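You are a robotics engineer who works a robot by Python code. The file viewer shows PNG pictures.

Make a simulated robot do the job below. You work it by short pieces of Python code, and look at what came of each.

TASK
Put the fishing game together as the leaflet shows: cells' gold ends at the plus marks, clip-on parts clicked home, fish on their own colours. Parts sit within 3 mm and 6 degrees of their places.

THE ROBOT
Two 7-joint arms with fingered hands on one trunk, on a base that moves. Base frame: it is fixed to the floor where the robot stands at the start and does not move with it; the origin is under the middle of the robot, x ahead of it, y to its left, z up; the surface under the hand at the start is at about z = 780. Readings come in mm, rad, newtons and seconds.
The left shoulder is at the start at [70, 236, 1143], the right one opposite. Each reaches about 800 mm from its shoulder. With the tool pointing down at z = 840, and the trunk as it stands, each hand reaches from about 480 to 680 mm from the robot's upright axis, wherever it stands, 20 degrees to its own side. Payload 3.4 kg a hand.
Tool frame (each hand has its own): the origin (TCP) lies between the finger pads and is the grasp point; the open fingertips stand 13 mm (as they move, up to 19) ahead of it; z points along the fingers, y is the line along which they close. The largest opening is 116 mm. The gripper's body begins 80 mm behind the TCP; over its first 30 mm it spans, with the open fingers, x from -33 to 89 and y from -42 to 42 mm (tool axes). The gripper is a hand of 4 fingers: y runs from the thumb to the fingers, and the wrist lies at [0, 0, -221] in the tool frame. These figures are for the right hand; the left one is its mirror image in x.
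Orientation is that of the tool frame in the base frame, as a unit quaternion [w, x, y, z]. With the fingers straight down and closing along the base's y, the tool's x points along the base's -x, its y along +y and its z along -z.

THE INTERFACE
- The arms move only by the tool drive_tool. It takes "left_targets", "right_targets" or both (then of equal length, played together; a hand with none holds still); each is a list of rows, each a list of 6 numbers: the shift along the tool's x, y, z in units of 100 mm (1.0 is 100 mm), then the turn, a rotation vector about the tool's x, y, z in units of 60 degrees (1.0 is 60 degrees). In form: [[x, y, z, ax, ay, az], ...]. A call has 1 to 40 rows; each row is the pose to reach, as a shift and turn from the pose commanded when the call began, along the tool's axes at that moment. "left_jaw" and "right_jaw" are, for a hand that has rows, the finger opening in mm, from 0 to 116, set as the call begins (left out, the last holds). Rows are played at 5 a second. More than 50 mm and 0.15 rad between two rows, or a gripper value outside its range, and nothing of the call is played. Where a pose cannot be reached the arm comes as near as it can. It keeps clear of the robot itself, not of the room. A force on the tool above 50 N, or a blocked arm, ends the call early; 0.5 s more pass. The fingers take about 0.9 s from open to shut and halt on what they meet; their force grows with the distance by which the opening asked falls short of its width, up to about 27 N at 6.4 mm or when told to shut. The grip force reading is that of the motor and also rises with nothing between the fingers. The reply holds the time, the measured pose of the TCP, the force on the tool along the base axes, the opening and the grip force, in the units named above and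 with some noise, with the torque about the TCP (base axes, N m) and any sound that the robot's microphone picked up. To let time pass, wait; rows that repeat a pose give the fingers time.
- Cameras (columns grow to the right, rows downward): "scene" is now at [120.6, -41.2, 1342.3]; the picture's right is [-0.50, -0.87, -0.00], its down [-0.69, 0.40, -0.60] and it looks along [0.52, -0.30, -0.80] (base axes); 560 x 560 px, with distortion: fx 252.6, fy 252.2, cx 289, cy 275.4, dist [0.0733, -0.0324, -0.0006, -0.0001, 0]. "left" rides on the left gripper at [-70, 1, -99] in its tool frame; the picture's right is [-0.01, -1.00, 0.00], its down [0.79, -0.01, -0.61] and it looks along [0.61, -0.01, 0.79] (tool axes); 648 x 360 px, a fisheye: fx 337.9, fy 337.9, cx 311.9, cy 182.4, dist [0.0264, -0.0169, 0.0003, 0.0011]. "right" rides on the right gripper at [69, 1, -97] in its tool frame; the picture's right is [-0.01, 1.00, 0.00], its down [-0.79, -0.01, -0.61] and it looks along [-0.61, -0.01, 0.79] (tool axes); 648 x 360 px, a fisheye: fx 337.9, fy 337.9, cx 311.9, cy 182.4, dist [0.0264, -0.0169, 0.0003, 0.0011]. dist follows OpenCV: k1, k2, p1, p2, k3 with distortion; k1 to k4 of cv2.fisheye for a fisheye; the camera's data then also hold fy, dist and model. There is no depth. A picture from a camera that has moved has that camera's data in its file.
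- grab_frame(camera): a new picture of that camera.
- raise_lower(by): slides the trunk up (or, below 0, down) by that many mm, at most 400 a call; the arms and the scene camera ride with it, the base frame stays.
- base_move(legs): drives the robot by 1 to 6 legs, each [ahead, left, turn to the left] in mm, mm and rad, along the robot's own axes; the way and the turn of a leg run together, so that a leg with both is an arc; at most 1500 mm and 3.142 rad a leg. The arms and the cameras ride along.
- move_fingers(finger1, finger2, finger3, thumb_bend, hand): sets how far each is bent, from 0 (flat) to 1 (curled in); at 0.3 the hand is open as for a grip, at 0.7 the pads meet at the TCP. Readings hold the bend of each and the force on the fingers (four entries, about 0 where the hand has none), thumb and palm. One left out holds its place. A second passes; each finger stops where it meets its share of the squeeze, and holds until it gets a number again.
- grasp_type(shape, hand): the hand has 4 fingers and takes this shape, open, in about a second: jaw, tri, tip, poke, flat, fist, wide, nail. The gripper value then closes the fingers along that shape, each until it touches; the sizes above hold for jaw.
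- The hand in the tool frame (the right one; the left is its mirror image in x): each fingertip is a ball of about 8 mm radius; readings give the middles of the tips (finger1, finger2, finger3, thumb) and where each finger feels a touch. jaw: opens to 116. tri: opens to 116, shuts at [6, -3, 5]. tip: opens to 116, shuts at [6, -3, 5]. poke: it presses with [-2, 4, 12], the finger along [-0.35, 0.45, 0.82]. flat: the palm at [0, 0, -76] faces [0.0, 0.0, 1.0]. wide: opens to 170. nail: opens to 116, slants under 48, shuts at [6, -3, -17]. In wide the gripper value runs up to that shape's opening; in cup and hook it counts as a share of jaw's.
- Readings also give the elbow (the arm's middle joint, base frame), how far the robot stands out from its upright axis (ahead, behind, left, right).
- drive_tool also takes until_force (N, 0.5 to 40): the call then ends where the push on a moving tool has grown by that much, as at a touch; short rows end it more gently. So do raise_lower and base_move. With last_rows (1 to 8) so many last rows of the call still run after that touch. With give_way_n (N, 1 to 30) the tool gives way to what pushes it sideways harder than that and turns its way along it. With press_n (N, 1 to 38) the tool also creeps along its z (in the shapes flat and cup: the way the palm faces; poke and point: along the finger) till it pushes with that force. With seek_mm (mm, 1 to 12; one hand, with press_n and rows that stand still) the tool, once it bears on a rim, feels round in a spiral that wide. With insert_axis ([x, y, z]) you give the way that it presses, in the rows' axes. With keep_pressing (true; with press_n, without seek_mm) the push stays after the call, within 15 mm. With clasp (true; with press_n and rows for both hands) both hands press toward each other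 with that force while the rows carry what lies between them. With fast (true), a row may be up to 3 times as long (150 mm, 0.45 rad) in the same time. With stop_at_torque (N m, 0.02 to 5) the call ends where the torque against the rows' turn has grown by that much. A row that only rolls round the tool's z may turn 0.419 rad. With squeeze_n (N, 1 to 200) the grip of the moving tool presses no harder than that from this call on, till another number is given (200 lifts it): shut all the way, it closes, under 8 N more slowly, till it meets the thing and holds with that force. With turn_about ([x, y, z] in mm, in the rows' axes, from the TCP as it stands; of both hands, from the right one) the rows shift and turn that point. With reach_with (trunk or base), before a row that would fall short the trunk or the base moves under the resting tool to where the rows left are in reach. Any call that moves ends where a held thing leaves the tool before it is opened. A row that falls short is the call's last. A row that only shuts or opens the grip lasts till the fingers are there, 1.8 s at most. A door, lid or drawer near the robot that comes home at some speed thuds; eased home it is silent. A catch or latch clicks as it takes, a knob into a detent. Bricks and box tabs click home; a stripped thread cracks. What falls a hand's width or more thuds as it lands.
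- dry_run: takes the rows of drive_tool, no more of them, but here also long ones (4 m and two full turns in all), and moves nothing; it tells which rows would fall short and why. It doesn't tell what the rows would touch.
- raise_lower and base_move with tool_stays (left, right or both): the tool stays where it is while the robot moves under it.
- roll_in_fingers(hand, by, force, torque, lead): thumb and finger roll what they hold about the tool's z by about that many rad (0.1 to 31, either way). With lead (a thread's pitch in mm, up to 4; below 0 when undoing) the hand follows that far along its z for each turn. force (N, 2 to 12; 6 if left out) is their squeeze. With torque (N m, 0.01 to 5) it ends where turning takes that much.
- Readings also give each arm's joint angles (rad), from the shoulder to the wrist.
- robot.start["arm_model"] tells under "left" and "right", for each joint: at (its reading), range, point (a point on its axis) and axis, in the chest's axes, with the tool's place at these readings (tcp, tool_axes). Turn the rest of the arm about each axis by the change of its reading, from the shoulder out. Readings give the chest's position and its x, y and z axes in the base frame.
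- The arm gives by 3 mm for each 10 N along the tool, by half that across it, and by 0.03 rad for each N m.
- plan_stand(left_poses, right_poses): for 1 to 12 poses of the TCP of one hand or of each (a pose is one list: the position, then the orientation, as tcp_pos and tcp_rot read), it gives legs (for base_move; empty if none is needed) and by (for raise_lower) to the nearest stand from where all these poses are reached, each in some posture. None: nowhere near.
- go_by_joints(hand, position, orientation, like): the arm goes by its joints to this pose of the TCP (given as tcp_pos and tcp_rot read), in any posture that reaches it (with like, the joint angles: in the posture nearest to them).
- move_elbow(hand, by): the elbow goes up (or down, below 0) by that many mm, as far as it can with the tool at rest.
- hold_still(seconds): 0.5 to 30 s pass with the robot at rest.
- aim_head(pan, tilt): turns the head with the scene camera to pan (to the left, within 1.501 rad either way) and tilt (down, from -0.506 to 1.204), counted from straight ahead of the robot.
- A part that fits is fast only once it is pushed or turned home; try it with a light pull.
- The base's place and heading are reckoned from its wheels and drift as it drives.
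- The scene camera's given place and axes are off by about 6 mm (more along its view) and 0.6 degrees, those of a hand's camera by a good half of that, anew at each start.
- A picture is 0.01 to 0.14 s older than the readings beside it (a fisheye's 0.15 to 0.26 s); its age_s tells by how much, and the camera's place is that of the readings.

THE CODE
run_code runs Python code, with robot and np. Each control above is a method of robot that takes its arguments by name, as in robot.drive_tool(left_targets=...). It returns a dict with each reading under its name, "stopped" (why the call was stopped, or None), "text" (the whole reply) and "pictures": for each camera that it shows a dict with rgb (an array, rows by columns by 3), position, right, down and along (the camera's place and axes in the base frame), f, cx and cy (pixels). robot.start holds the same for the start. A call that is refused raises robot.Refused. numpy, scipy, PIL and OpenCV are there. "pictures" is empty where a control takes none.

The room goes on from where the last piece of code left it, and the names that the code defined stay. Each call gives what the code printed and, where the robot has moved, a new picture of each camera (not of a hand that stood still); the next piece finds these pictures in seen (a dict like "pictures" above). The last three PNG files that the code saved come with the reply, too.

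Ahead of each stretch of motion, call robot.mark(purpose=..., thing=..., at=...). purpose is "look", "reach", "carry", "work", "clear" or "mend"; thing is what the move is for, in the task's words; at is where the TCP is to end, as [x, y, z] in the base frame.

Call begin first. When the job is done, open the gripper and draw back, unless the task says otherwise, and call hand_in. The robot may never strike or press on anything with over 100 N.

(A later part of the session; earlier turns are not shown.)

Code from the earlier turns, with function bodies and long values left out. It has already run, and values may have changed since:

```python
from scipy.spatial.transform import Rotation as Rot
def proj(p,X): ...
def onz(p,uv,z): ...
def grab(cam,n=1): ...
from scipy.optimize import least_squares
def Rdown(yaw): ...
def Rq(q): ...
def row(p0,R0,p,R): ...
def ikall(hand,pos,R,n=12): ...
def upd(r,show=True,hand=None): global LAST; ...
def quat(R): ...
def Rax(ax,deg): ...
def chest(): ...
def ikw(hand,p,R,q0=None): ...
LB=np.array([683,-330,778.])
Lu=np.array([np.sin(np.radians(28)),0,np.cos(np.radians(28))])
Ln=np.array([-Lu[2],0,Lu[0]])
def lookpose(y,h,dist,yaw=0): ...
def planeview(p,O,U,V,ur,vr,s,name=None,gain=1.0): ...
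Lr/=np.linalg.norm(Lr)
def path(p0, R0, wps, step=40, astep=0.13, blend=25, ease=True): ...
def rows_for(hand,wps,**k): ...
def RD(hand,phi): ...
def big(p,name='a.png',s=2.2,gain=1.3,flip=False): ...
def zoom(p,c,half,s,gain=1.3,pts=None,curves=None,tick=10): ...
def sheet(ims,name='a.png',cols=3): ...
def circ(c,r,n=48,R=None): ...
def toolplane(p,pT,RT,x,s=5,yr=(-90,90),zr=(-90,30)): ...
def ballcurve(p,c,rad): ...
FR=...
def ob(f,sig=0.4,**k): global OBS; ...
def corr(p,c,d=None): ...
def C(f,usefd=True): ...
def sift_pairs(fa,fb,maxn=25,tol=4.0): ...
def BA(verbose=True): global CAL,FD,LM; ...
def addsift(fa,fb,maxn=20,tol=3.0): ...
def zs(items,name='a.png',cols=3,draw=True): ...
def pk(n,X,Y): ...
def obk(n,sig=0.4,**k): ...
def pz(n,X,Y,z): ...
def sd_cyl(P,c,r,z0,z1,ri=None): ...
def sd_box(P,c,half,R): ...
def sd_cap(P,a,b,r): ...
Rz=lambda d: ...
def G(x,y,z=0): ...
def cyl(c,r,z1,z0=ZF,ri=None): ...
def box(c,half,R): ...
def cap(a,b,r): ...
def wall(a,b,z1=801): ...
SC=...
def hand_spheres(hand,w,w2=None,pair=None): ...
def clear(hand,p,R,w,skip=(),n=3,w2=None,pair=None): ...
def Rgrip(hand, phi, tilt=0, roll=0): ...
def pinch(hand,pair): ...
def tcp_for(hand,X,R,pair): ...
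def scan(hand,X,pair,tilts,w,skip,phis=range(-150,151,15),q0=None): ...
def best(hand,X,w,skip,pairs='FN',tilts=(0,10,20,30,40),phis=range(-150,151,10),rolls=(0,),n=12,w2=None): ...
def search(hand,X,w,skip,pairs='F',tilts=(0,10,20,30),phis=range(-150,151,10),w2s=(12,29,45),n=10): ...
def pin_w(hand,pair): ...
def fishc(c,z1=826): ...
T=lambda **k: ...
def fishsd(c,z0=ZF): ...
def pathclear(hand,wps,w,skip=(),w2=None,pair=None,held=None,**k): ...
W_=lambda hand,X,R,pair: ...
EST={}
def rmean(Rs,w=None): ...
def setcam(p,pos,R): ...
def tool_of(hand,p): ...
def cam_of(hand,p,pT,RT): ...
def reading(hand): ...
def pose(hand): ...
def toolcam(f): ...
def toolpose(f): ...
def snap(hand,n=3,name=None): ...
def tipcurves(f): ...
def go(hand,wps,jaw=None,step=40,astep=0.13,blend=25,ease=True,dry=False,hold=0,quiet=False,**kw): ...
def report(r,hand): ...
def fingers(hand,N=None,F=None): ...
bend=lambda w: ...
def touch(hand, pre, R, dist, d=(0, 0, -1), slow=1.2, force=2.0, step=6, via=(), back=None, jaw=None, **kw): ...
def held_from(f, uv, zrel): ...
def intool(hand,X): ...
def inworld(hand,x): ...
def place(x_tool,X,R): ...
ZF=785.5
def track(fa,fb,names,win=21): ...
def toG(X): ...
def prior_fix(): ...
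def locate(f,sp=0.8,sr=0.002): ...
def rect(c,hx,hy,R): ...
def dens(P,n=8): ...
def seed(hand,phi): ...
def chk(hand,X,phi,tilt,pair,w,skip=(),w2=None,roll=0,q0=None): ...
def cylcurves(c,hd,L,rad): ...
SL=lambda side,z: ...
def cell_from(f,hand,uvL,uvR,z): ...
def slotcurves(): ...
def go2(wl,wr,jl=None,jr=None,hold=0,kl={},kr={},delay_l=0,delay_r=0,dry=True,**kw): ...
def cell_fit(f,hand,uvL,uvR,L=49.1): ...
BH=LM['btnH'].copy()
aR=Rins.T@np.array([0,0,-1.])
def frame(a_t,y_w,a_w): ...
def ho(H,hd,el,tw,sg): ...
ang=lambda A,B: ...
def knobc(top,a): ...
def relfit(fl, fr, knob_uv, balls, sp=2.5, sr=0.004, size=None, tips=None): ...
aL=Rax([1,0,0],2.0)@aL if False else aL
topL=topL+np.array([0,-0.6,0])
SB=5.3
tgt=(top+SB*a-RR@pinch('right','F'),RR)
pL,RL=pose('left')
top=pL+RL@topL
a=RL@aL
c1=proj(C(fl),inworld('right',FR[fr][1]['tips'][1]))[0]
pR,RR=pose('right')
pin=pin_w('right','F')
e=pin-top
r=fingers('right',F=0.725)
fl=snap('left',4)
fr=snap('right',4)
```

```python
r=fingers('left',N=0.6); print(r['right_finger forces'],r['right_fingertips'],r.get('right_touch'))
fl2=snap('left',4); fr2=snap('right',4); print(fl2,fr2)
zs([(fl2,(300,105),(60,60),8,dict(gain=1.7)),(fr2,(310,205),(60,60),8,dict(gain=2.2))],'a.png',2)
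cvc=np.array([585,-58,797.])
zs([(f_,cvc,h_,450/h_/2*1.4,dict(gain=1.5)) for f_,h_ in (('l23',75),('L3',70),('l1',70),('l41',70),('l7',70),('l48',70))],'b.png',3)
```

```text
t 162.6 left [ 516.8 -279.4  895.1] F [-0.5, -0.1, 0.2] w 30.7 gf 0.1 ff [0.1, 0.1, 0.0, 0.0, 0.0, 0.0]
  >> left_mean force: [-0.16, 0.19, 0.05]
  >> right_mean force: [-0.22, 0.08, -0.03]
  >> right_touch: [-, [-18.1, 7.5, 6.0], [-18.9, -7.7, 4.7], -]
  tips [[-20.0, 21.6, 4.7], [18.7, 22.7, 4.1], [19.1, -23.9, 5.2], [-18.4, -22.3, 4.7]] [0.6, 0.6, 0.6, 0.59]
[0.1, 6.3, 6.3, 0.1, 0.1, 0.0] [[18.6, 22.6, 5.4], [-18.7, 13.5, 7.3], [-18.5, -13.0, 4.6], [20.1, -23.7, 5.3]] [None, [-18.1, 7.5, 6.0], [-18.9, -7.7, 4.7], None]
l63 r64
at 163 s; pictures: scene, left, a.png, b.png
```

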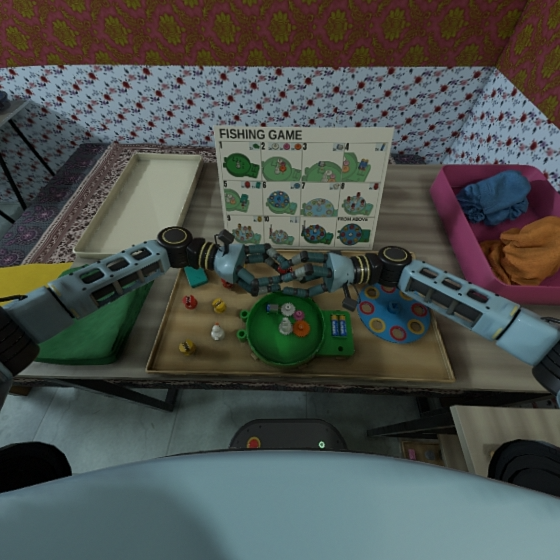

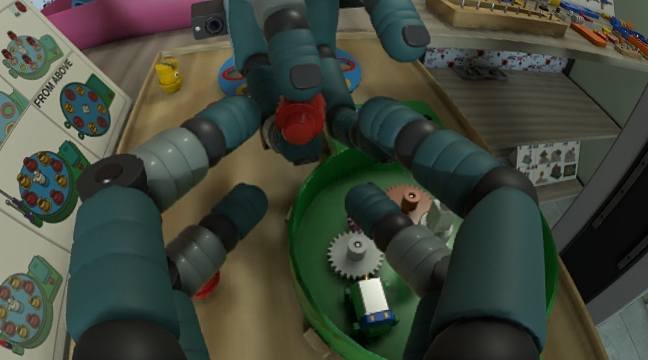

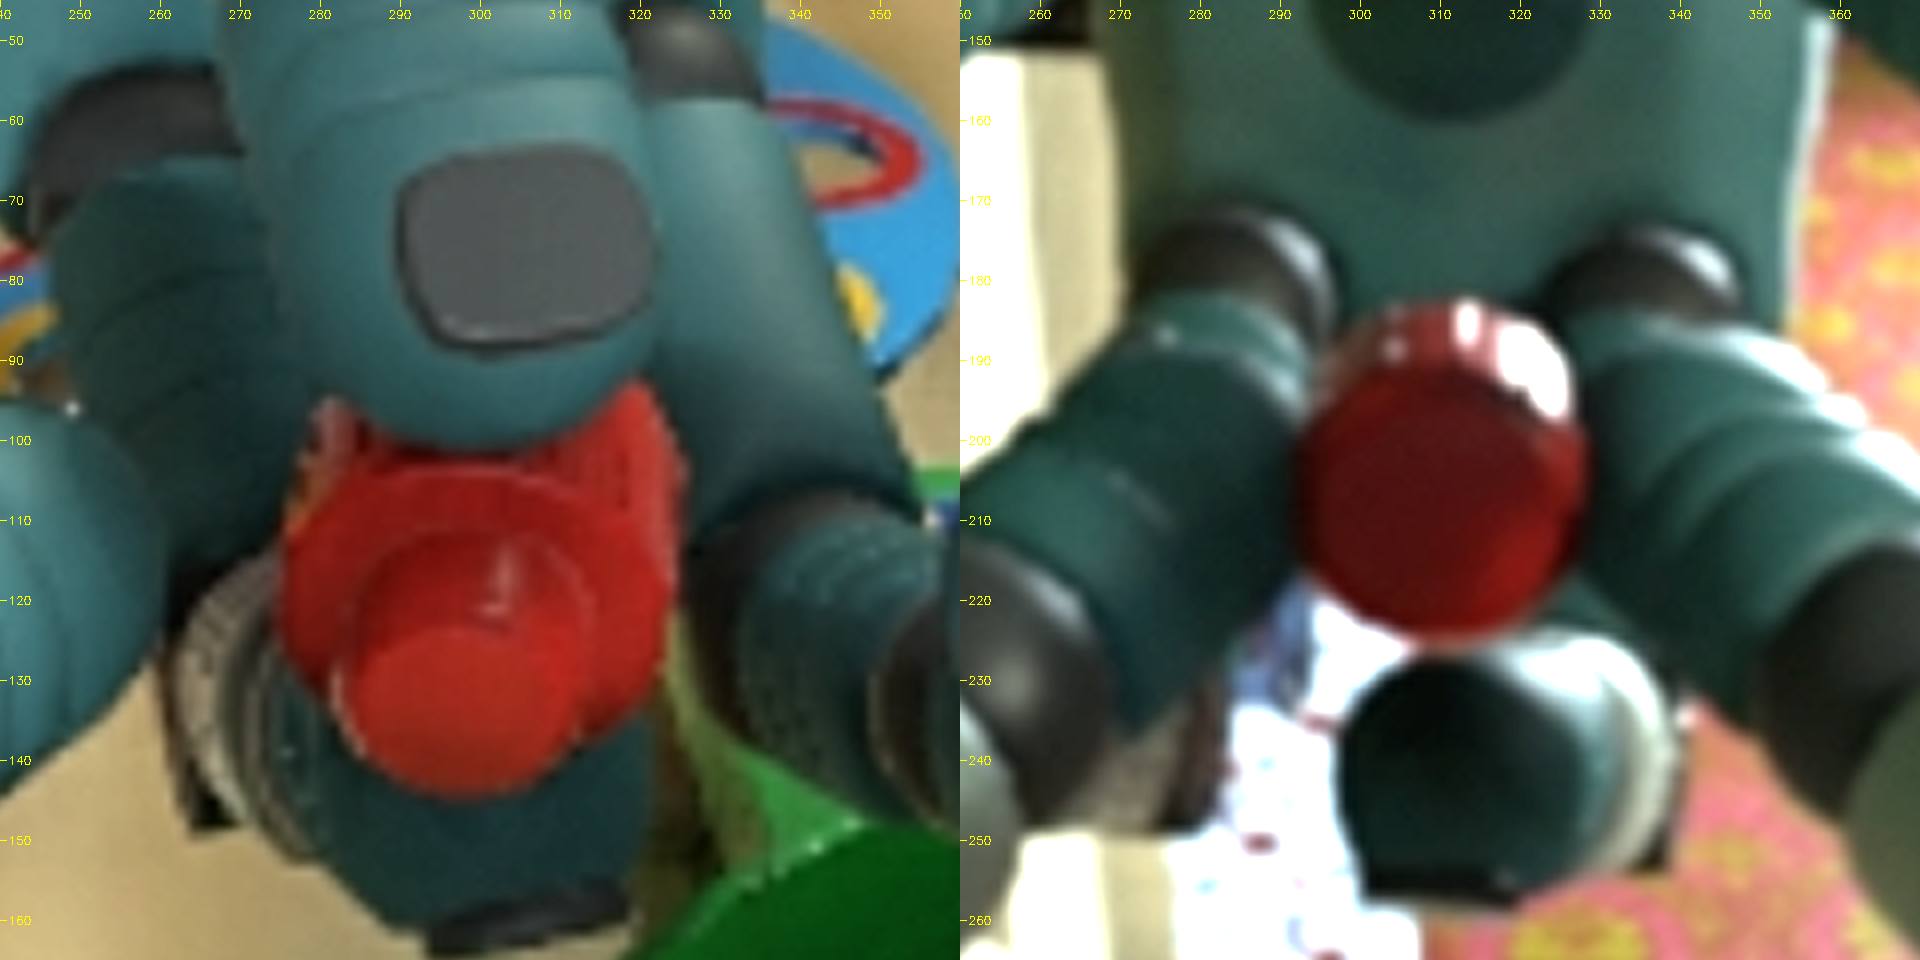

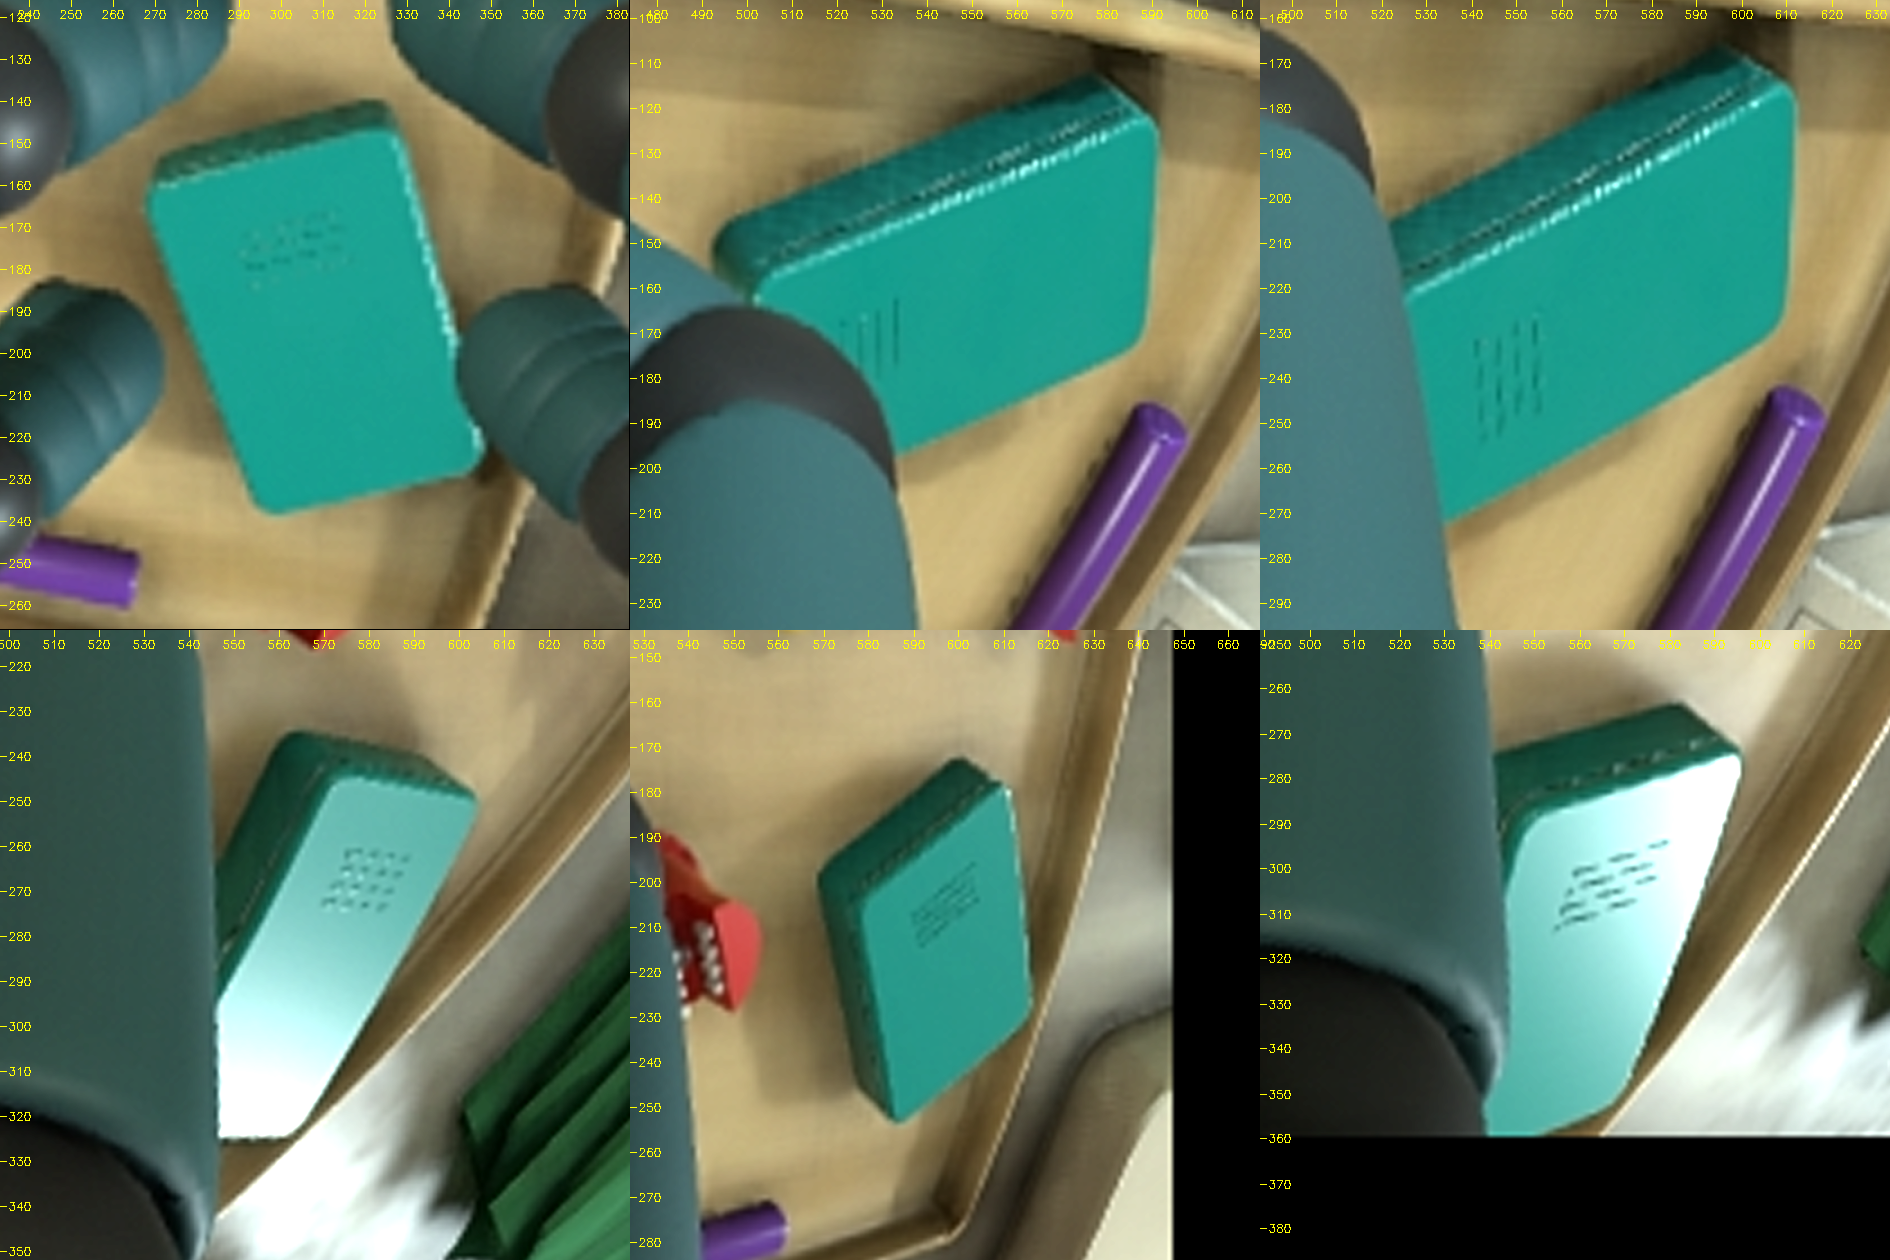

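```python
pL,RL=toolpose(fl2); pR,RR=toolpose(fr2); top0=pL+RL@topL; a0=RL@aL
def kres(x):
    top=top0+x[:3]; a=Rot.from_rotvec(x[3:6]).as_matrix()@a0; d=x[6:9]
    o=[(proj(C(fl2),top+18*a)[0]-[297.7,134.6])/0.5,(proj(C(fl2),top+12*a)[0]-[299.6,123.7])/[0.5,0.8],(proj(C(fl2),top+1.8*a)[0][:1]-301.6)/0.8,
       (proj(C(fr2),top+1.8*a-d)[0]-[310.0,207.9])/0.5,(proj(C(fr2),top+12*a-d)[0]-[312.5,198.8])/[1.2,0.7]]
    pin=pR+d+RR@pinch('right','F'); o.append([((pin-top)@a-5.3)/0.8])
    return np.concatenate(o+[x[:3]/0.8,x[3:6]/0.15,d/2])
s=least_squares(kres,np.zeros(9)); x=s.x; print(x[:3],np.degrees(x[3:6]),x[6:],s.fun.round(1))
top=top0+x[:3]; a=Rot.from_rotvec(x[3:6]).as_matrix()@a0
topR=RR.T@(top-x[6:]-pR); aR2=RR.T@a; print('top',topR,'axis',aR2,'nominal',aR,'stem end',topR+18*aR2)
def rrect(c,hx,hy,hd,r=3):
    P=[]
    for sx,sy,a0 in ((1,1,0),(-1,1,90),(-1,-1,180),(1,-1,270)):
        for t in np.radians(np.linspace(a0,a0+90,5)): P.append([sx*(hx-r)+r*np.cos(t),sy*(hy-r)+r*np.sin(t),0])
    P.append(P[0]); return dens(np.array(c)+np.array(P)@Rz(hd).T,4)
cv=[rrect([585,-58,798],35,21,27),rrect([585,-58,ZF],35,21,27)]
zs([(f_,cvc,h_,450/h_/2*1.4,dict(gain=1.5,curves=cv)) for f_,h_ in (('l23',75),('L3',70),('l1',70),('l41',70),('l7',70),('l48',70))],'b.png',3)
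```

```text
[-0.42  0.71 -0.86] [ 1.81 -0.37 -2.42] [ 0.53 -0.6   1.13] [ 0.6 -0.1 -0.6 -0.1 -0.3  0.4 -0.5 -1.   0.8  0.1 -0.5  0.9 -1.1  0.2 -0.  -0.3  0.3 -0.3  0.6]
top [-16.52   0.01   0.17] axis [-0.34  0.04  0.94] nominal [-0.31  0.    0.95] stem end [-22.7    0.67  17.06]
at 163 s; pictures: b.png
```

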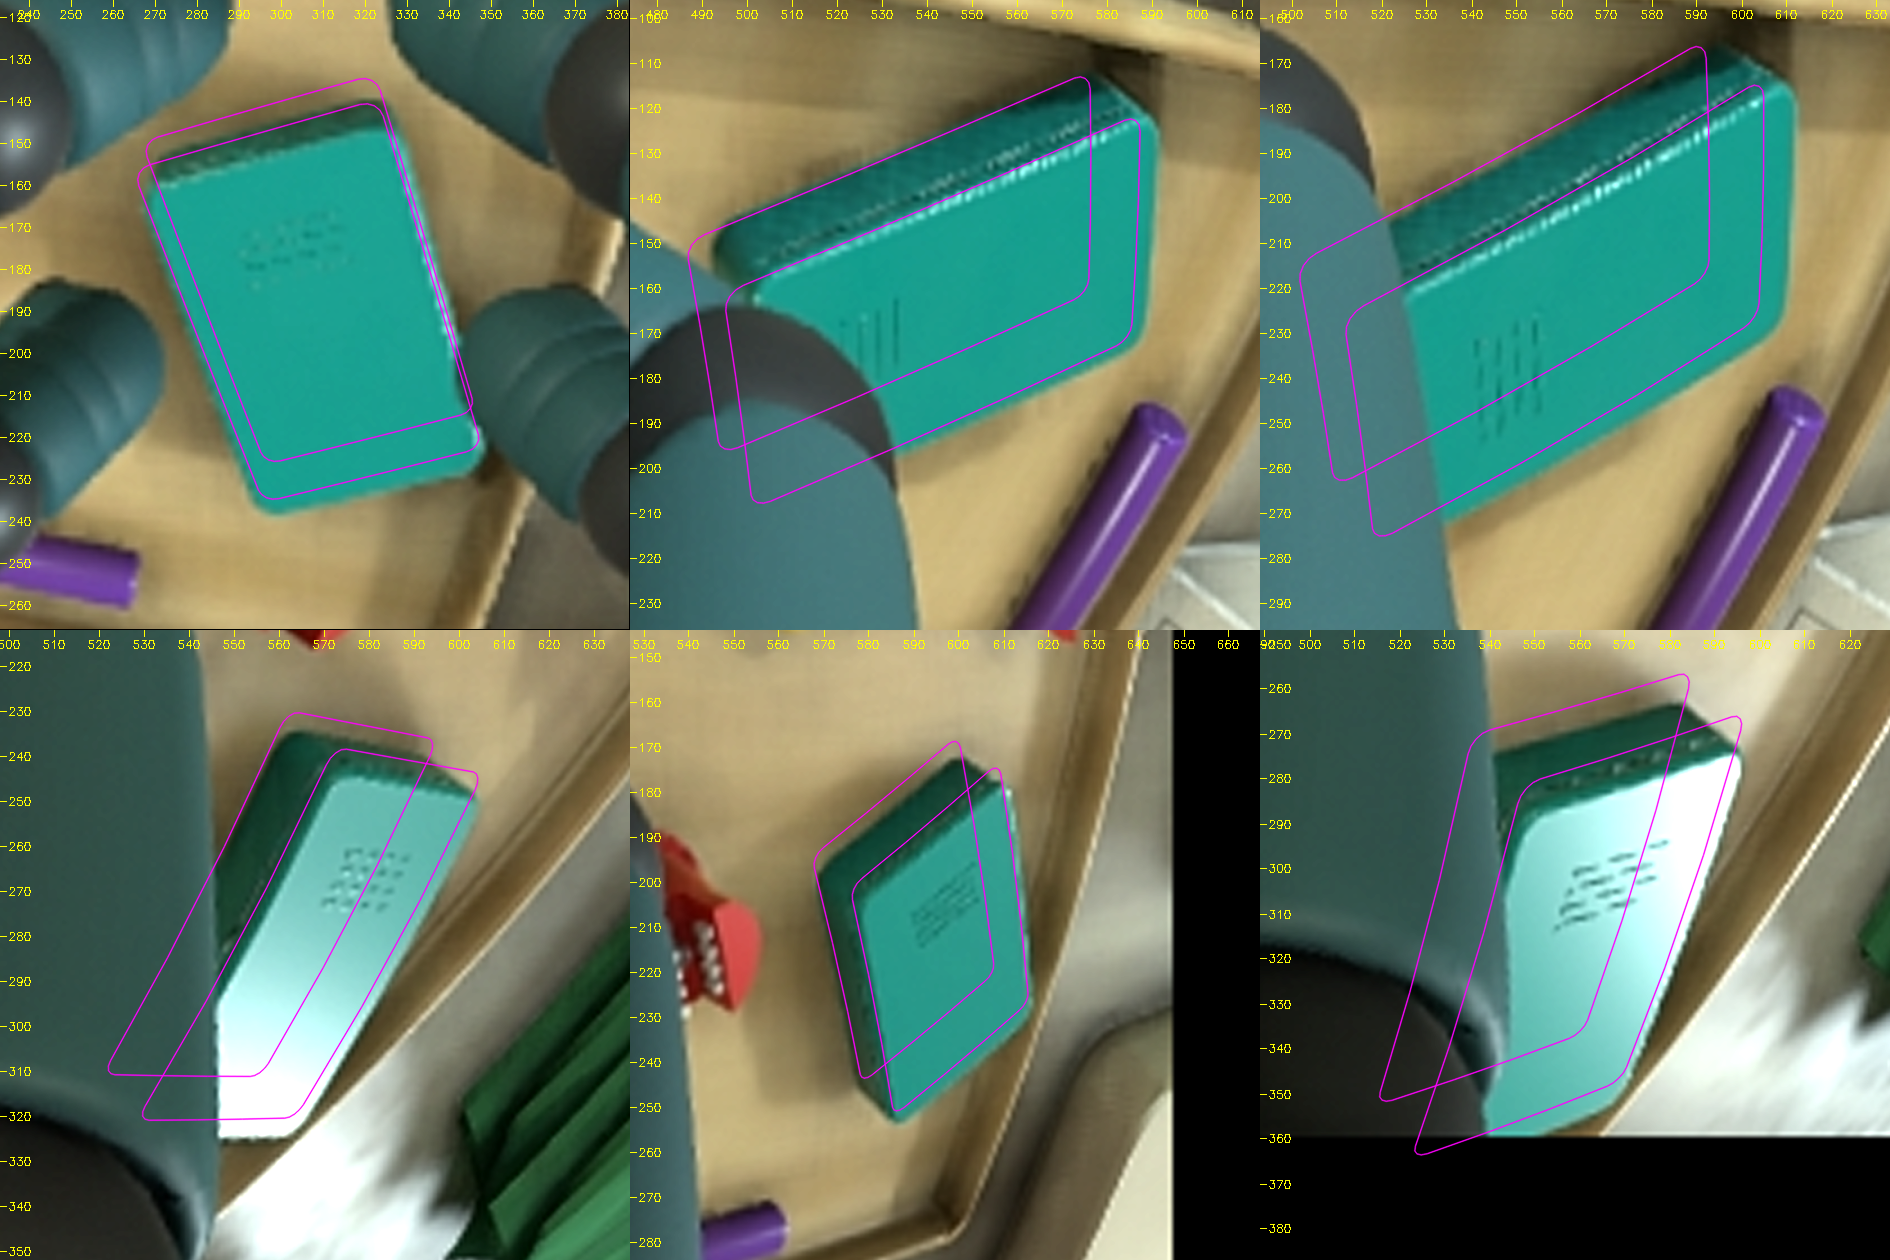

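```python
CV=np.array([588.7,-56.1,798.0]); CH=26.5; SC['cover']=box([CV[0],CV[1],791.75],[34.75,21,6.25],Rz(CH)); SC.pop('button')
aR2/=np.linalg.norm(aR2); stR=topR+18*aR2
Rins=frame(aR2,Rgrip('right',5,0)[:,1],np.array([0,0,-1.]))
pL,RL=pose('left'); pR,RR=pose('right'); a=RL@aL
hovR=place(stR,[BH[0],BH[1],806+20],Rins)
wr=[(pR-a*28,RR),(0.45*(pR-a*28)+0.55*hovR[0]+[0,0,28],rmean([RR,Rins],[.35,.65])),(hovR[0]+[3,2,20],Rins),hovR]
Rcv=Rgrip('left',CH-90,12); hovL=W_('left',[CV[0],CV[1],842],Rcv,'F')
wl=[(pL+a*30,RL),(0.4*pL+0.6*hovL[0]+[0,0,35],rmean([RL,Rcv],[.35,.65])),(hovL[0]+[0,-4,18],Rcv),hovL]
held=(np.array([topR+6*aR2,topR+13*aR2]),np.array([8,6.]))
print(pathclear('left',wl,74)); print(pathclear('right',wr,14,w2=31,pair='F',held=held))
print(len(rows_for('left',wl)),len(rows_for('right',wr)))
print(robot.dry_run(left_targets=rows_for('left',wl))['text'][:300]); print(robot.dry_run(right_targets=rows_for('right',wr))['text'][:300])
```

```text
[(31.1, 'rA', 'tipN', [581.0, -40.0, 851.0]), (34.9, 'rB', 'tipF', [542.0, -184.0, 901.0]), (37.2, 'cover', 'tipF', [581.0, -40.0, 851.0]), (40.3, 'wallL', 'tipF', [581.0, -40.0, 851.0])]
[(18.8, 'deck', 'held', [365.0, -415.0, 850.0]), (24.2, 'wN', 'held', [365.0, -415.0, 850.0]), (25.4, 'cellL', 'held', [365.0, -415.0, 850.0]), (25.5, 'cellR', 'held', [365.0, -415.0, 850.0])]
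23 16
every row is in reach
left fingertips at the last pose, as now bent (base frame): [[553.0, -32.0, 849.0], [569.0, -66.0, 842.0], [610.0, -45.0, 841.0], [594.0, -13.0, 849.0]]
every row is in reach
right fingertips at the last pose, as now bent (base frame): [[343.0, -393.0, 852.0], [379.0, -400.0, 838.0], [382.0, -427.0, 840.0], [347.0, -440.0, 854.0]]
at 163 s; pictures: scene
```

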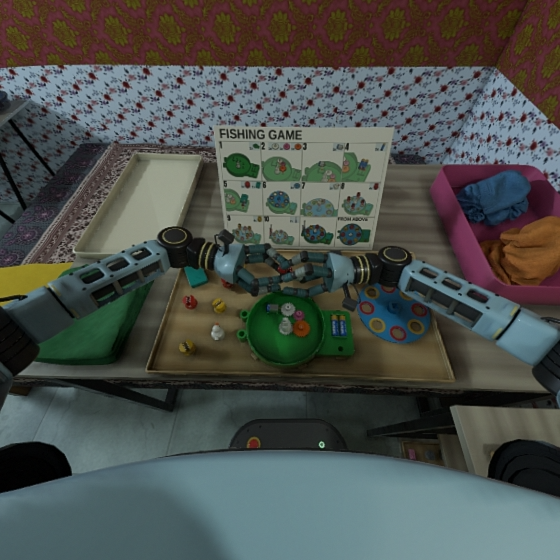

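```python
SC['knob']=cyl(BH[:2],8.1,818)
for phi,t in ((116.5,12),(-63.5,12)): chk('left',[CV[0],CV[1],805],phi,t,'F',62,('cover','floor'))
for phi,t in ((-92.1,12),(-92.1,8),(87.9,12)): chk('left',G(2.6,-121.4,825.5),phi,t,'F',60,('cover','floor'))
SC.pop('knob')
# the leaflet's view from above, rectified
print(LB,Lu,Lr,Ln)
im=planeview(C('LA'),LB,Lr,Lu,(-260,260),(0,330),3,'a.png',1.2)
```

```text
left F phi 116 tilt 12 [(14.0, 'rodA', 'tipN'), (15.7, 'wallL', 'tipF'), (18.5, 'rB', 'midN')] ik 0.78 [ 1.18  0.9  -1.42  1.59  1.41 -1.23  1.14]
left F phi -64 tilt 12 [(7.7, 'wallL', 'tipN'), (19.3, 'rA', 'midN'), (40.6, 'ltray', 'midN')] ik 0.49 [ 1.39  0.72 -1.69  1.46  1.39 -1.52 -1.9 ]
left F phi -92 tilt 12 [(1.3, 'knob', 'tipF'), (8.2, 'rim', 'tipN'), (9.0, 'wF', 'tipF')] ik 0.17 [ 1.43 -0.23 -1.76  1.32  1.47 -1.59 -1.6 ]
left F phi -92 tilt 8 [(1.3, 'knob', 'tipF'), (5.5, 'rim', 'tipN'), (9.0, 'wF', 'tipF')] ik 0.24 [ 1.41 -0.16 -1.74  1.4   1.44 -1.55 -1.59]
left F phi 88 tilt 12 [(1.3, 'knob', 'tipF'), (9.0, 'wF', 'tipF'), (9.0, 'wN', 'tipF')] ik 0.41 [ 1.25  0.01 -1.59  1.57  1.25 -1.35  1.54]
[ 683. -330.  778.] [0.47 0.   0.88] [-0.03 -1.    0.  ] [-0.88  0.    0.47]
at 163 s; pictures: a.png
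```

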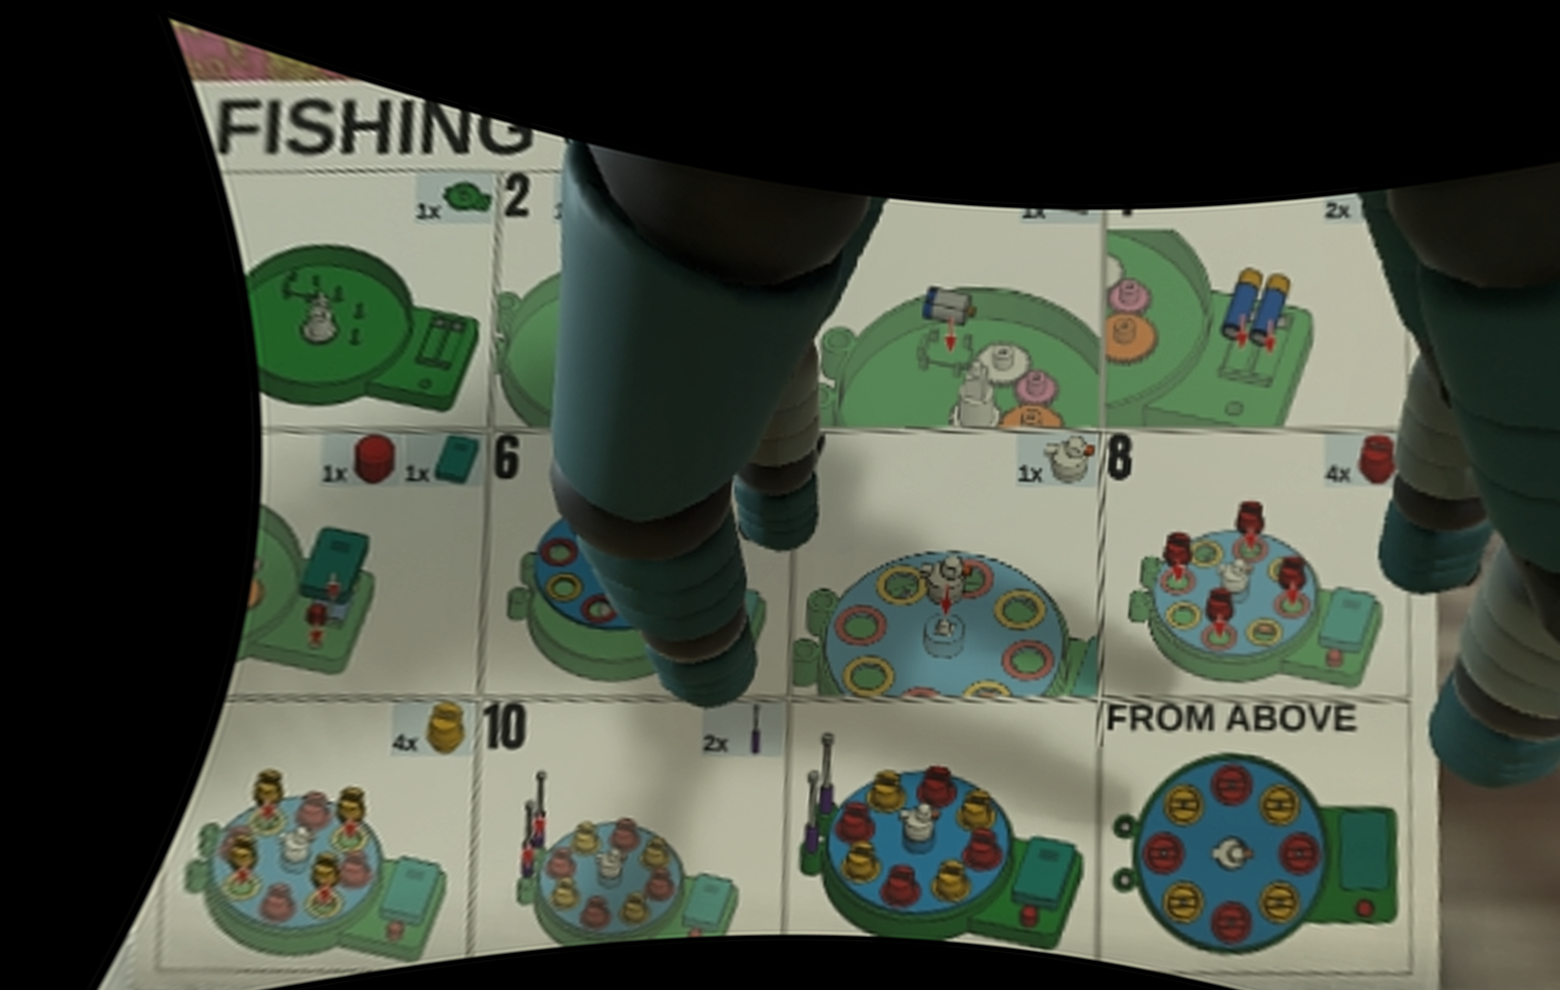

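```python
robot.mark(purpose='carry',thing='red knob',at=[float(v) for v in place(stR,[BH[0],BH[1],800],Rins)[0]])
r=go2(wl,wr,jl=58,hold=2,kl=dict(astep=0.14),kr=dict(step=30,astep=0.1))
fl=snap('left',4); fr=snap('right',6); print(fl,fr)
pR,RR=pose('right'); top=pR+RR@topR; a=RR@aR2; print(top,a,top+18*a)
zs([(fr,(310,190),(55,50),9,dict(gain=2.0,curves=knobc(top,a)+[circ(BH,5.25)])),(fr,(310,190),(55,50),9,dict(gain=2.2))],'a.png',2)
big(FR[fr][1],'b.png',gain=1.6)
zs([(fl,CV,(130,100),6,dict(gain=1.4,curves=[rrect(CV,34.75,21,CH),rrect([CV[0],CV[1],ZF],34.75,21,CH)]))],'c.png',1)
```

```text
t 167.6 left [581.  -40.3 849.7] F [0.4, 0.1, -0.2] w 57.7 gf 0.1 ff [0.0, 0.1, 0.0, 0.0, 0.0, 0.0]
  >> left_mean force: [0.07, -0.49, -0.07]
  >> right_mean force: [0.04, -0.19, -0.33]
  >> right_touch: [-, [-18.4, 8.2, 5.7], [-19.1, -8.4, 4.6], -]
  rows 24 err [ 0.13  0.1  -1.14] q [1.44, 0.759, -1.648, 1.522, 1.415, -1.593, -1.899]
t 167.6 right [ 364.5 -414.4  852.2] F [0.7, -0.6, 0.4] w 31.5 gf 5.8 ff [0.0, 6.2, 6.1, 0.0, 0.0, 0.1]
  >> left_mean force: [0.07, -0.49, -0.07]
  >> right_mean force: [0.04, -0.19, -0.33]
  >> right_touch: [-, [-18.4, 8.2, 5.7], [-19.1, -8.4, 4.6], -]
  rows 24 err [-0.64  1.08  2.36] q [1.288, 0.742, -1.597, 2.138, 1.604, -1.616, -0.253]
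l65 r66
[ 380.51 -413.42  845.21] [ 0.    0.01 -1.  ] [ 380.52 -413.32  827.21]
at 168 s; pictures: scene, right, left, a.png, b.png, c.png
```

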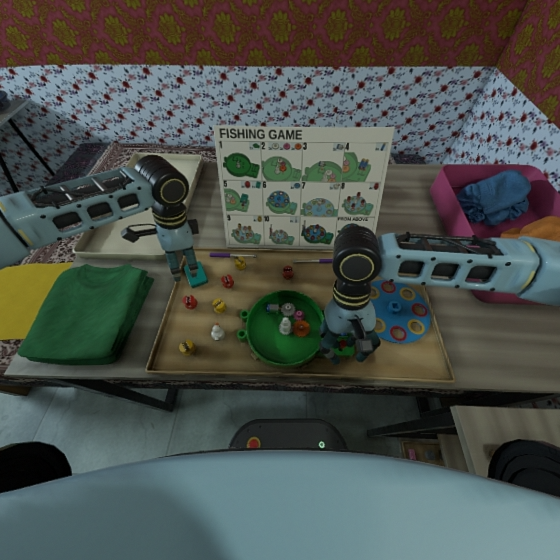

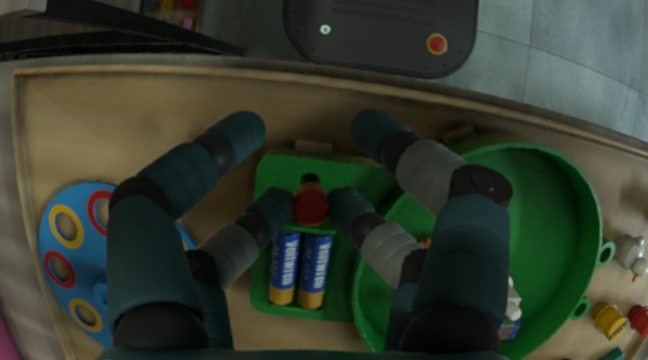

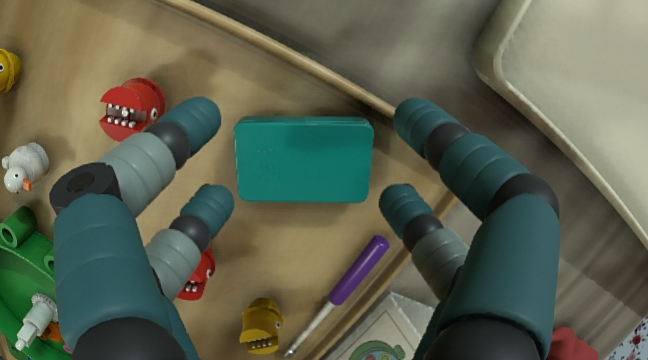

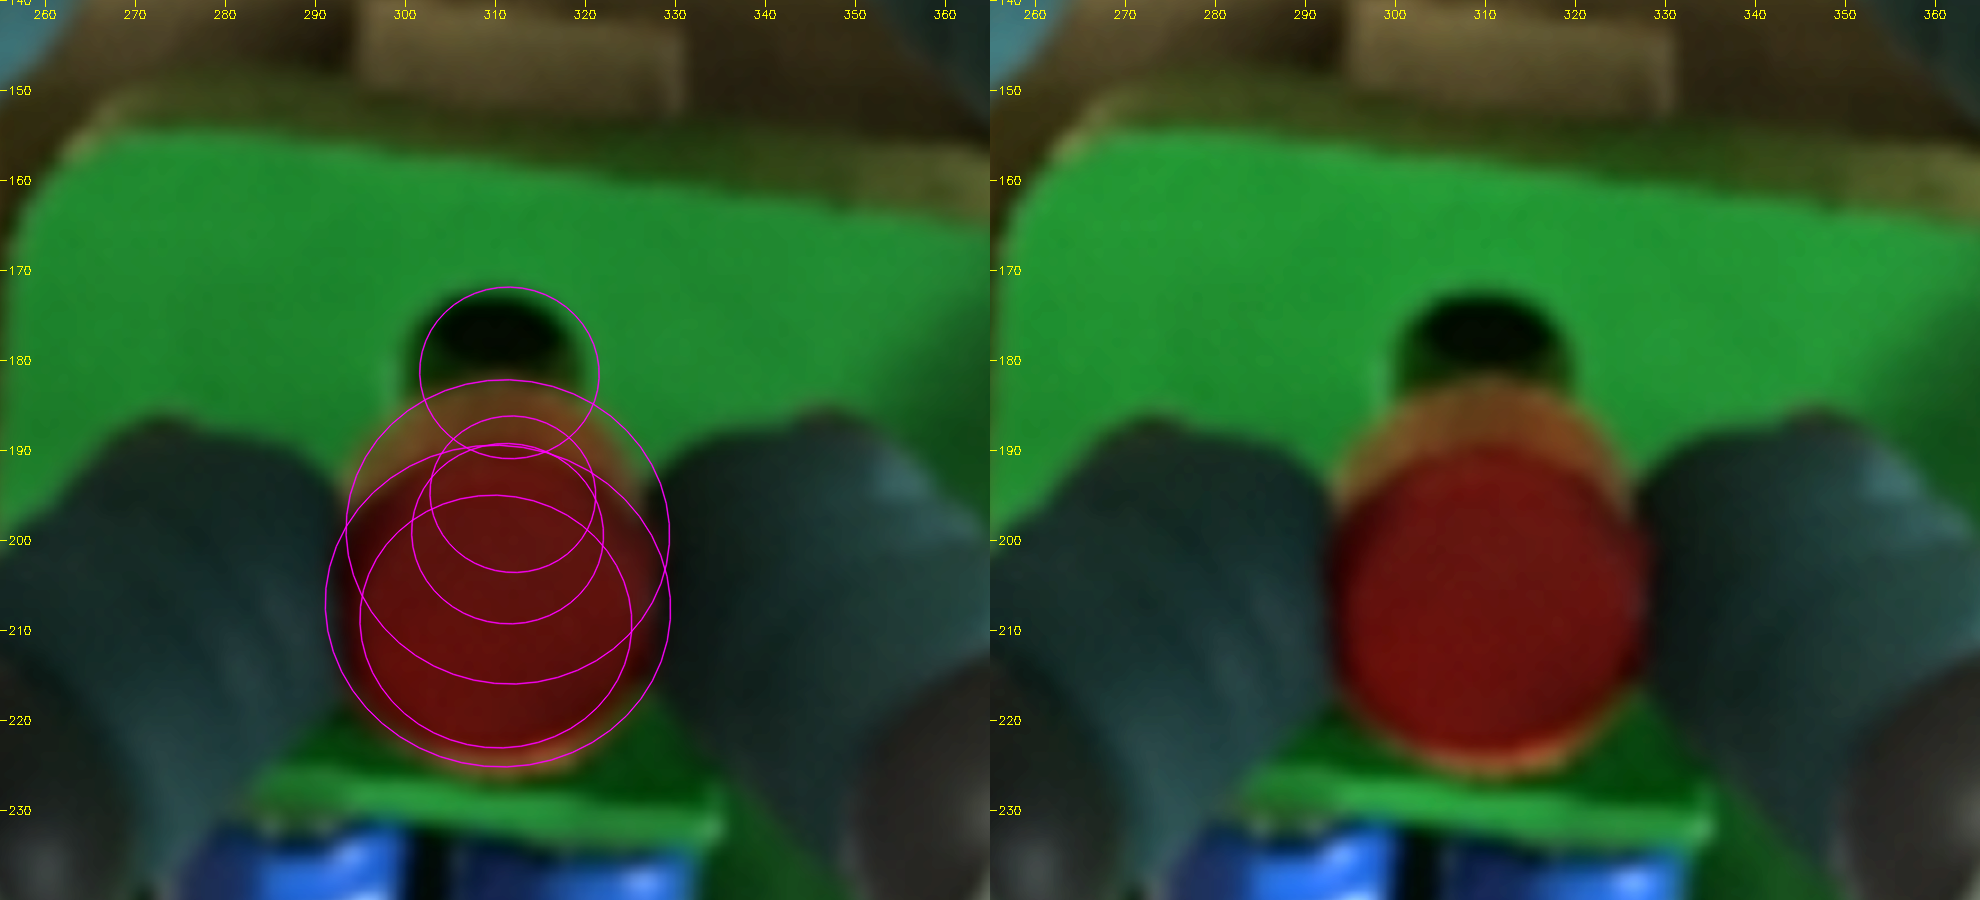

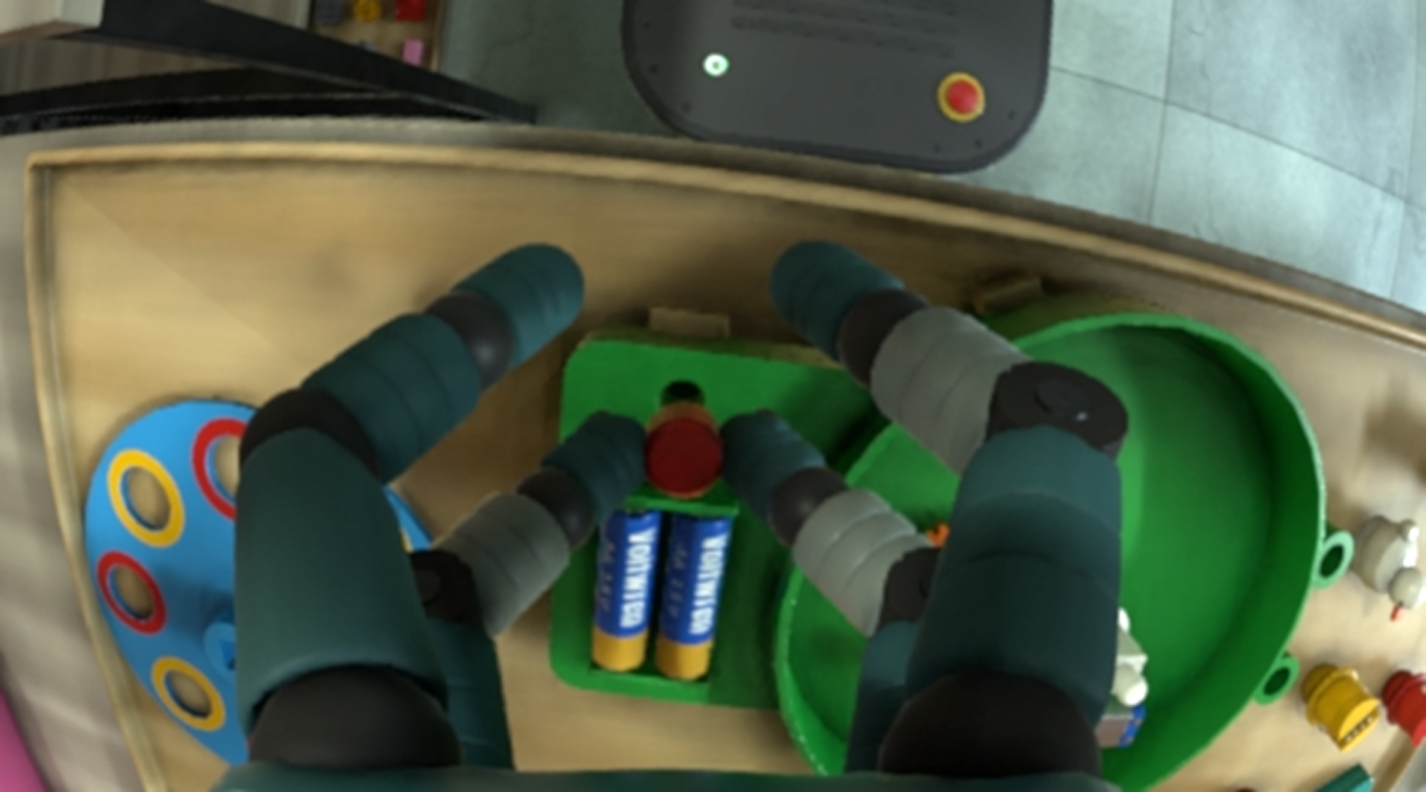

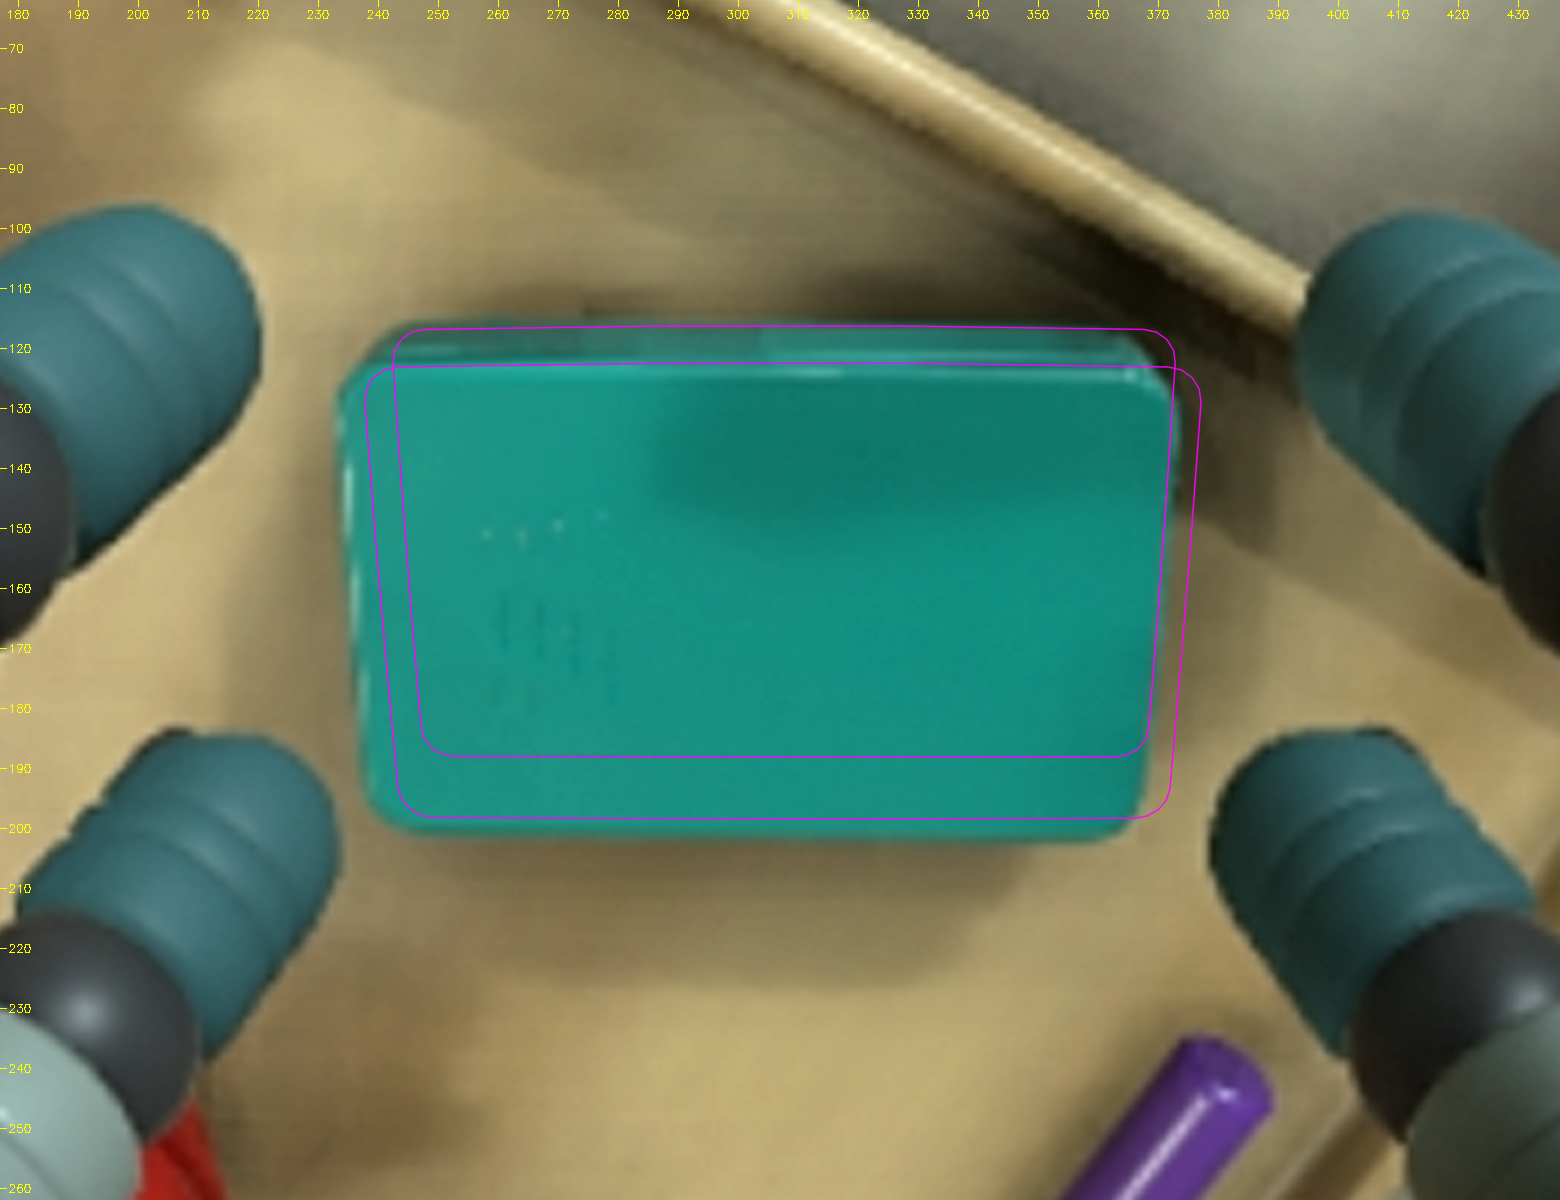

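```python
Hh=onz(C(fr),(309.9,181.9),806)[0]; print(Hh)
stR2=stR+np.array([0,-0.3,0])
pre=place(stR2,[Hh[0],Hh[1],808.5],Rins)[0]
r=touch('right',pre,Rins,9.0,slow=0.9,force=2.5,step=7)
print('stem end',inworld('right',stR2), 'by reading',reading('right')[0]+reading('right')[1]@stR2)
fr=snap('right',6); pR,RR=pose('right'); top=pR+RR@topR; a=RR@aR2
zs([(fr,(310,205),(55,50),9,dict(gain=2.2,curves=knobc(top,a)[:3]+[circ(Hh,5.25)])),(fr,(310,205),(55,50),9,dict(gain=2.4))],'a.png',2)
```

```text
[ 380.87 -415.17  806.  ]
t 170.2 right [ 363.4 -414.5  829.2] F [-0.9, 0.9, 1.2] w 31.5 gf 7.1 ff [0.0, 8.6, 6.4, 0.1, 0.0, 0.0]
  >> right_touch: [-, [-18.6, 9.2, 7.0], [-18.9, -7.7, 5.4], -]
  >> stopped in row 10 (right hand): the force on the tool changed by as much as was asked; the commanded pose now lies on the row's line, as far along as the tool got
  went 3.1 of 9.0 off line [-2.04  1.52  0.  ] stopped stopped in row 10 (right hand): the force on the tool changed by as much as was asked; the commanded pose now lies on the row's line, as far along as the tool got
stem end [ 378.84 -413.64  805.38] by reading [ 378.87 -413.62  805.39]
at 170 s; pictures: scene, right, a.png
```

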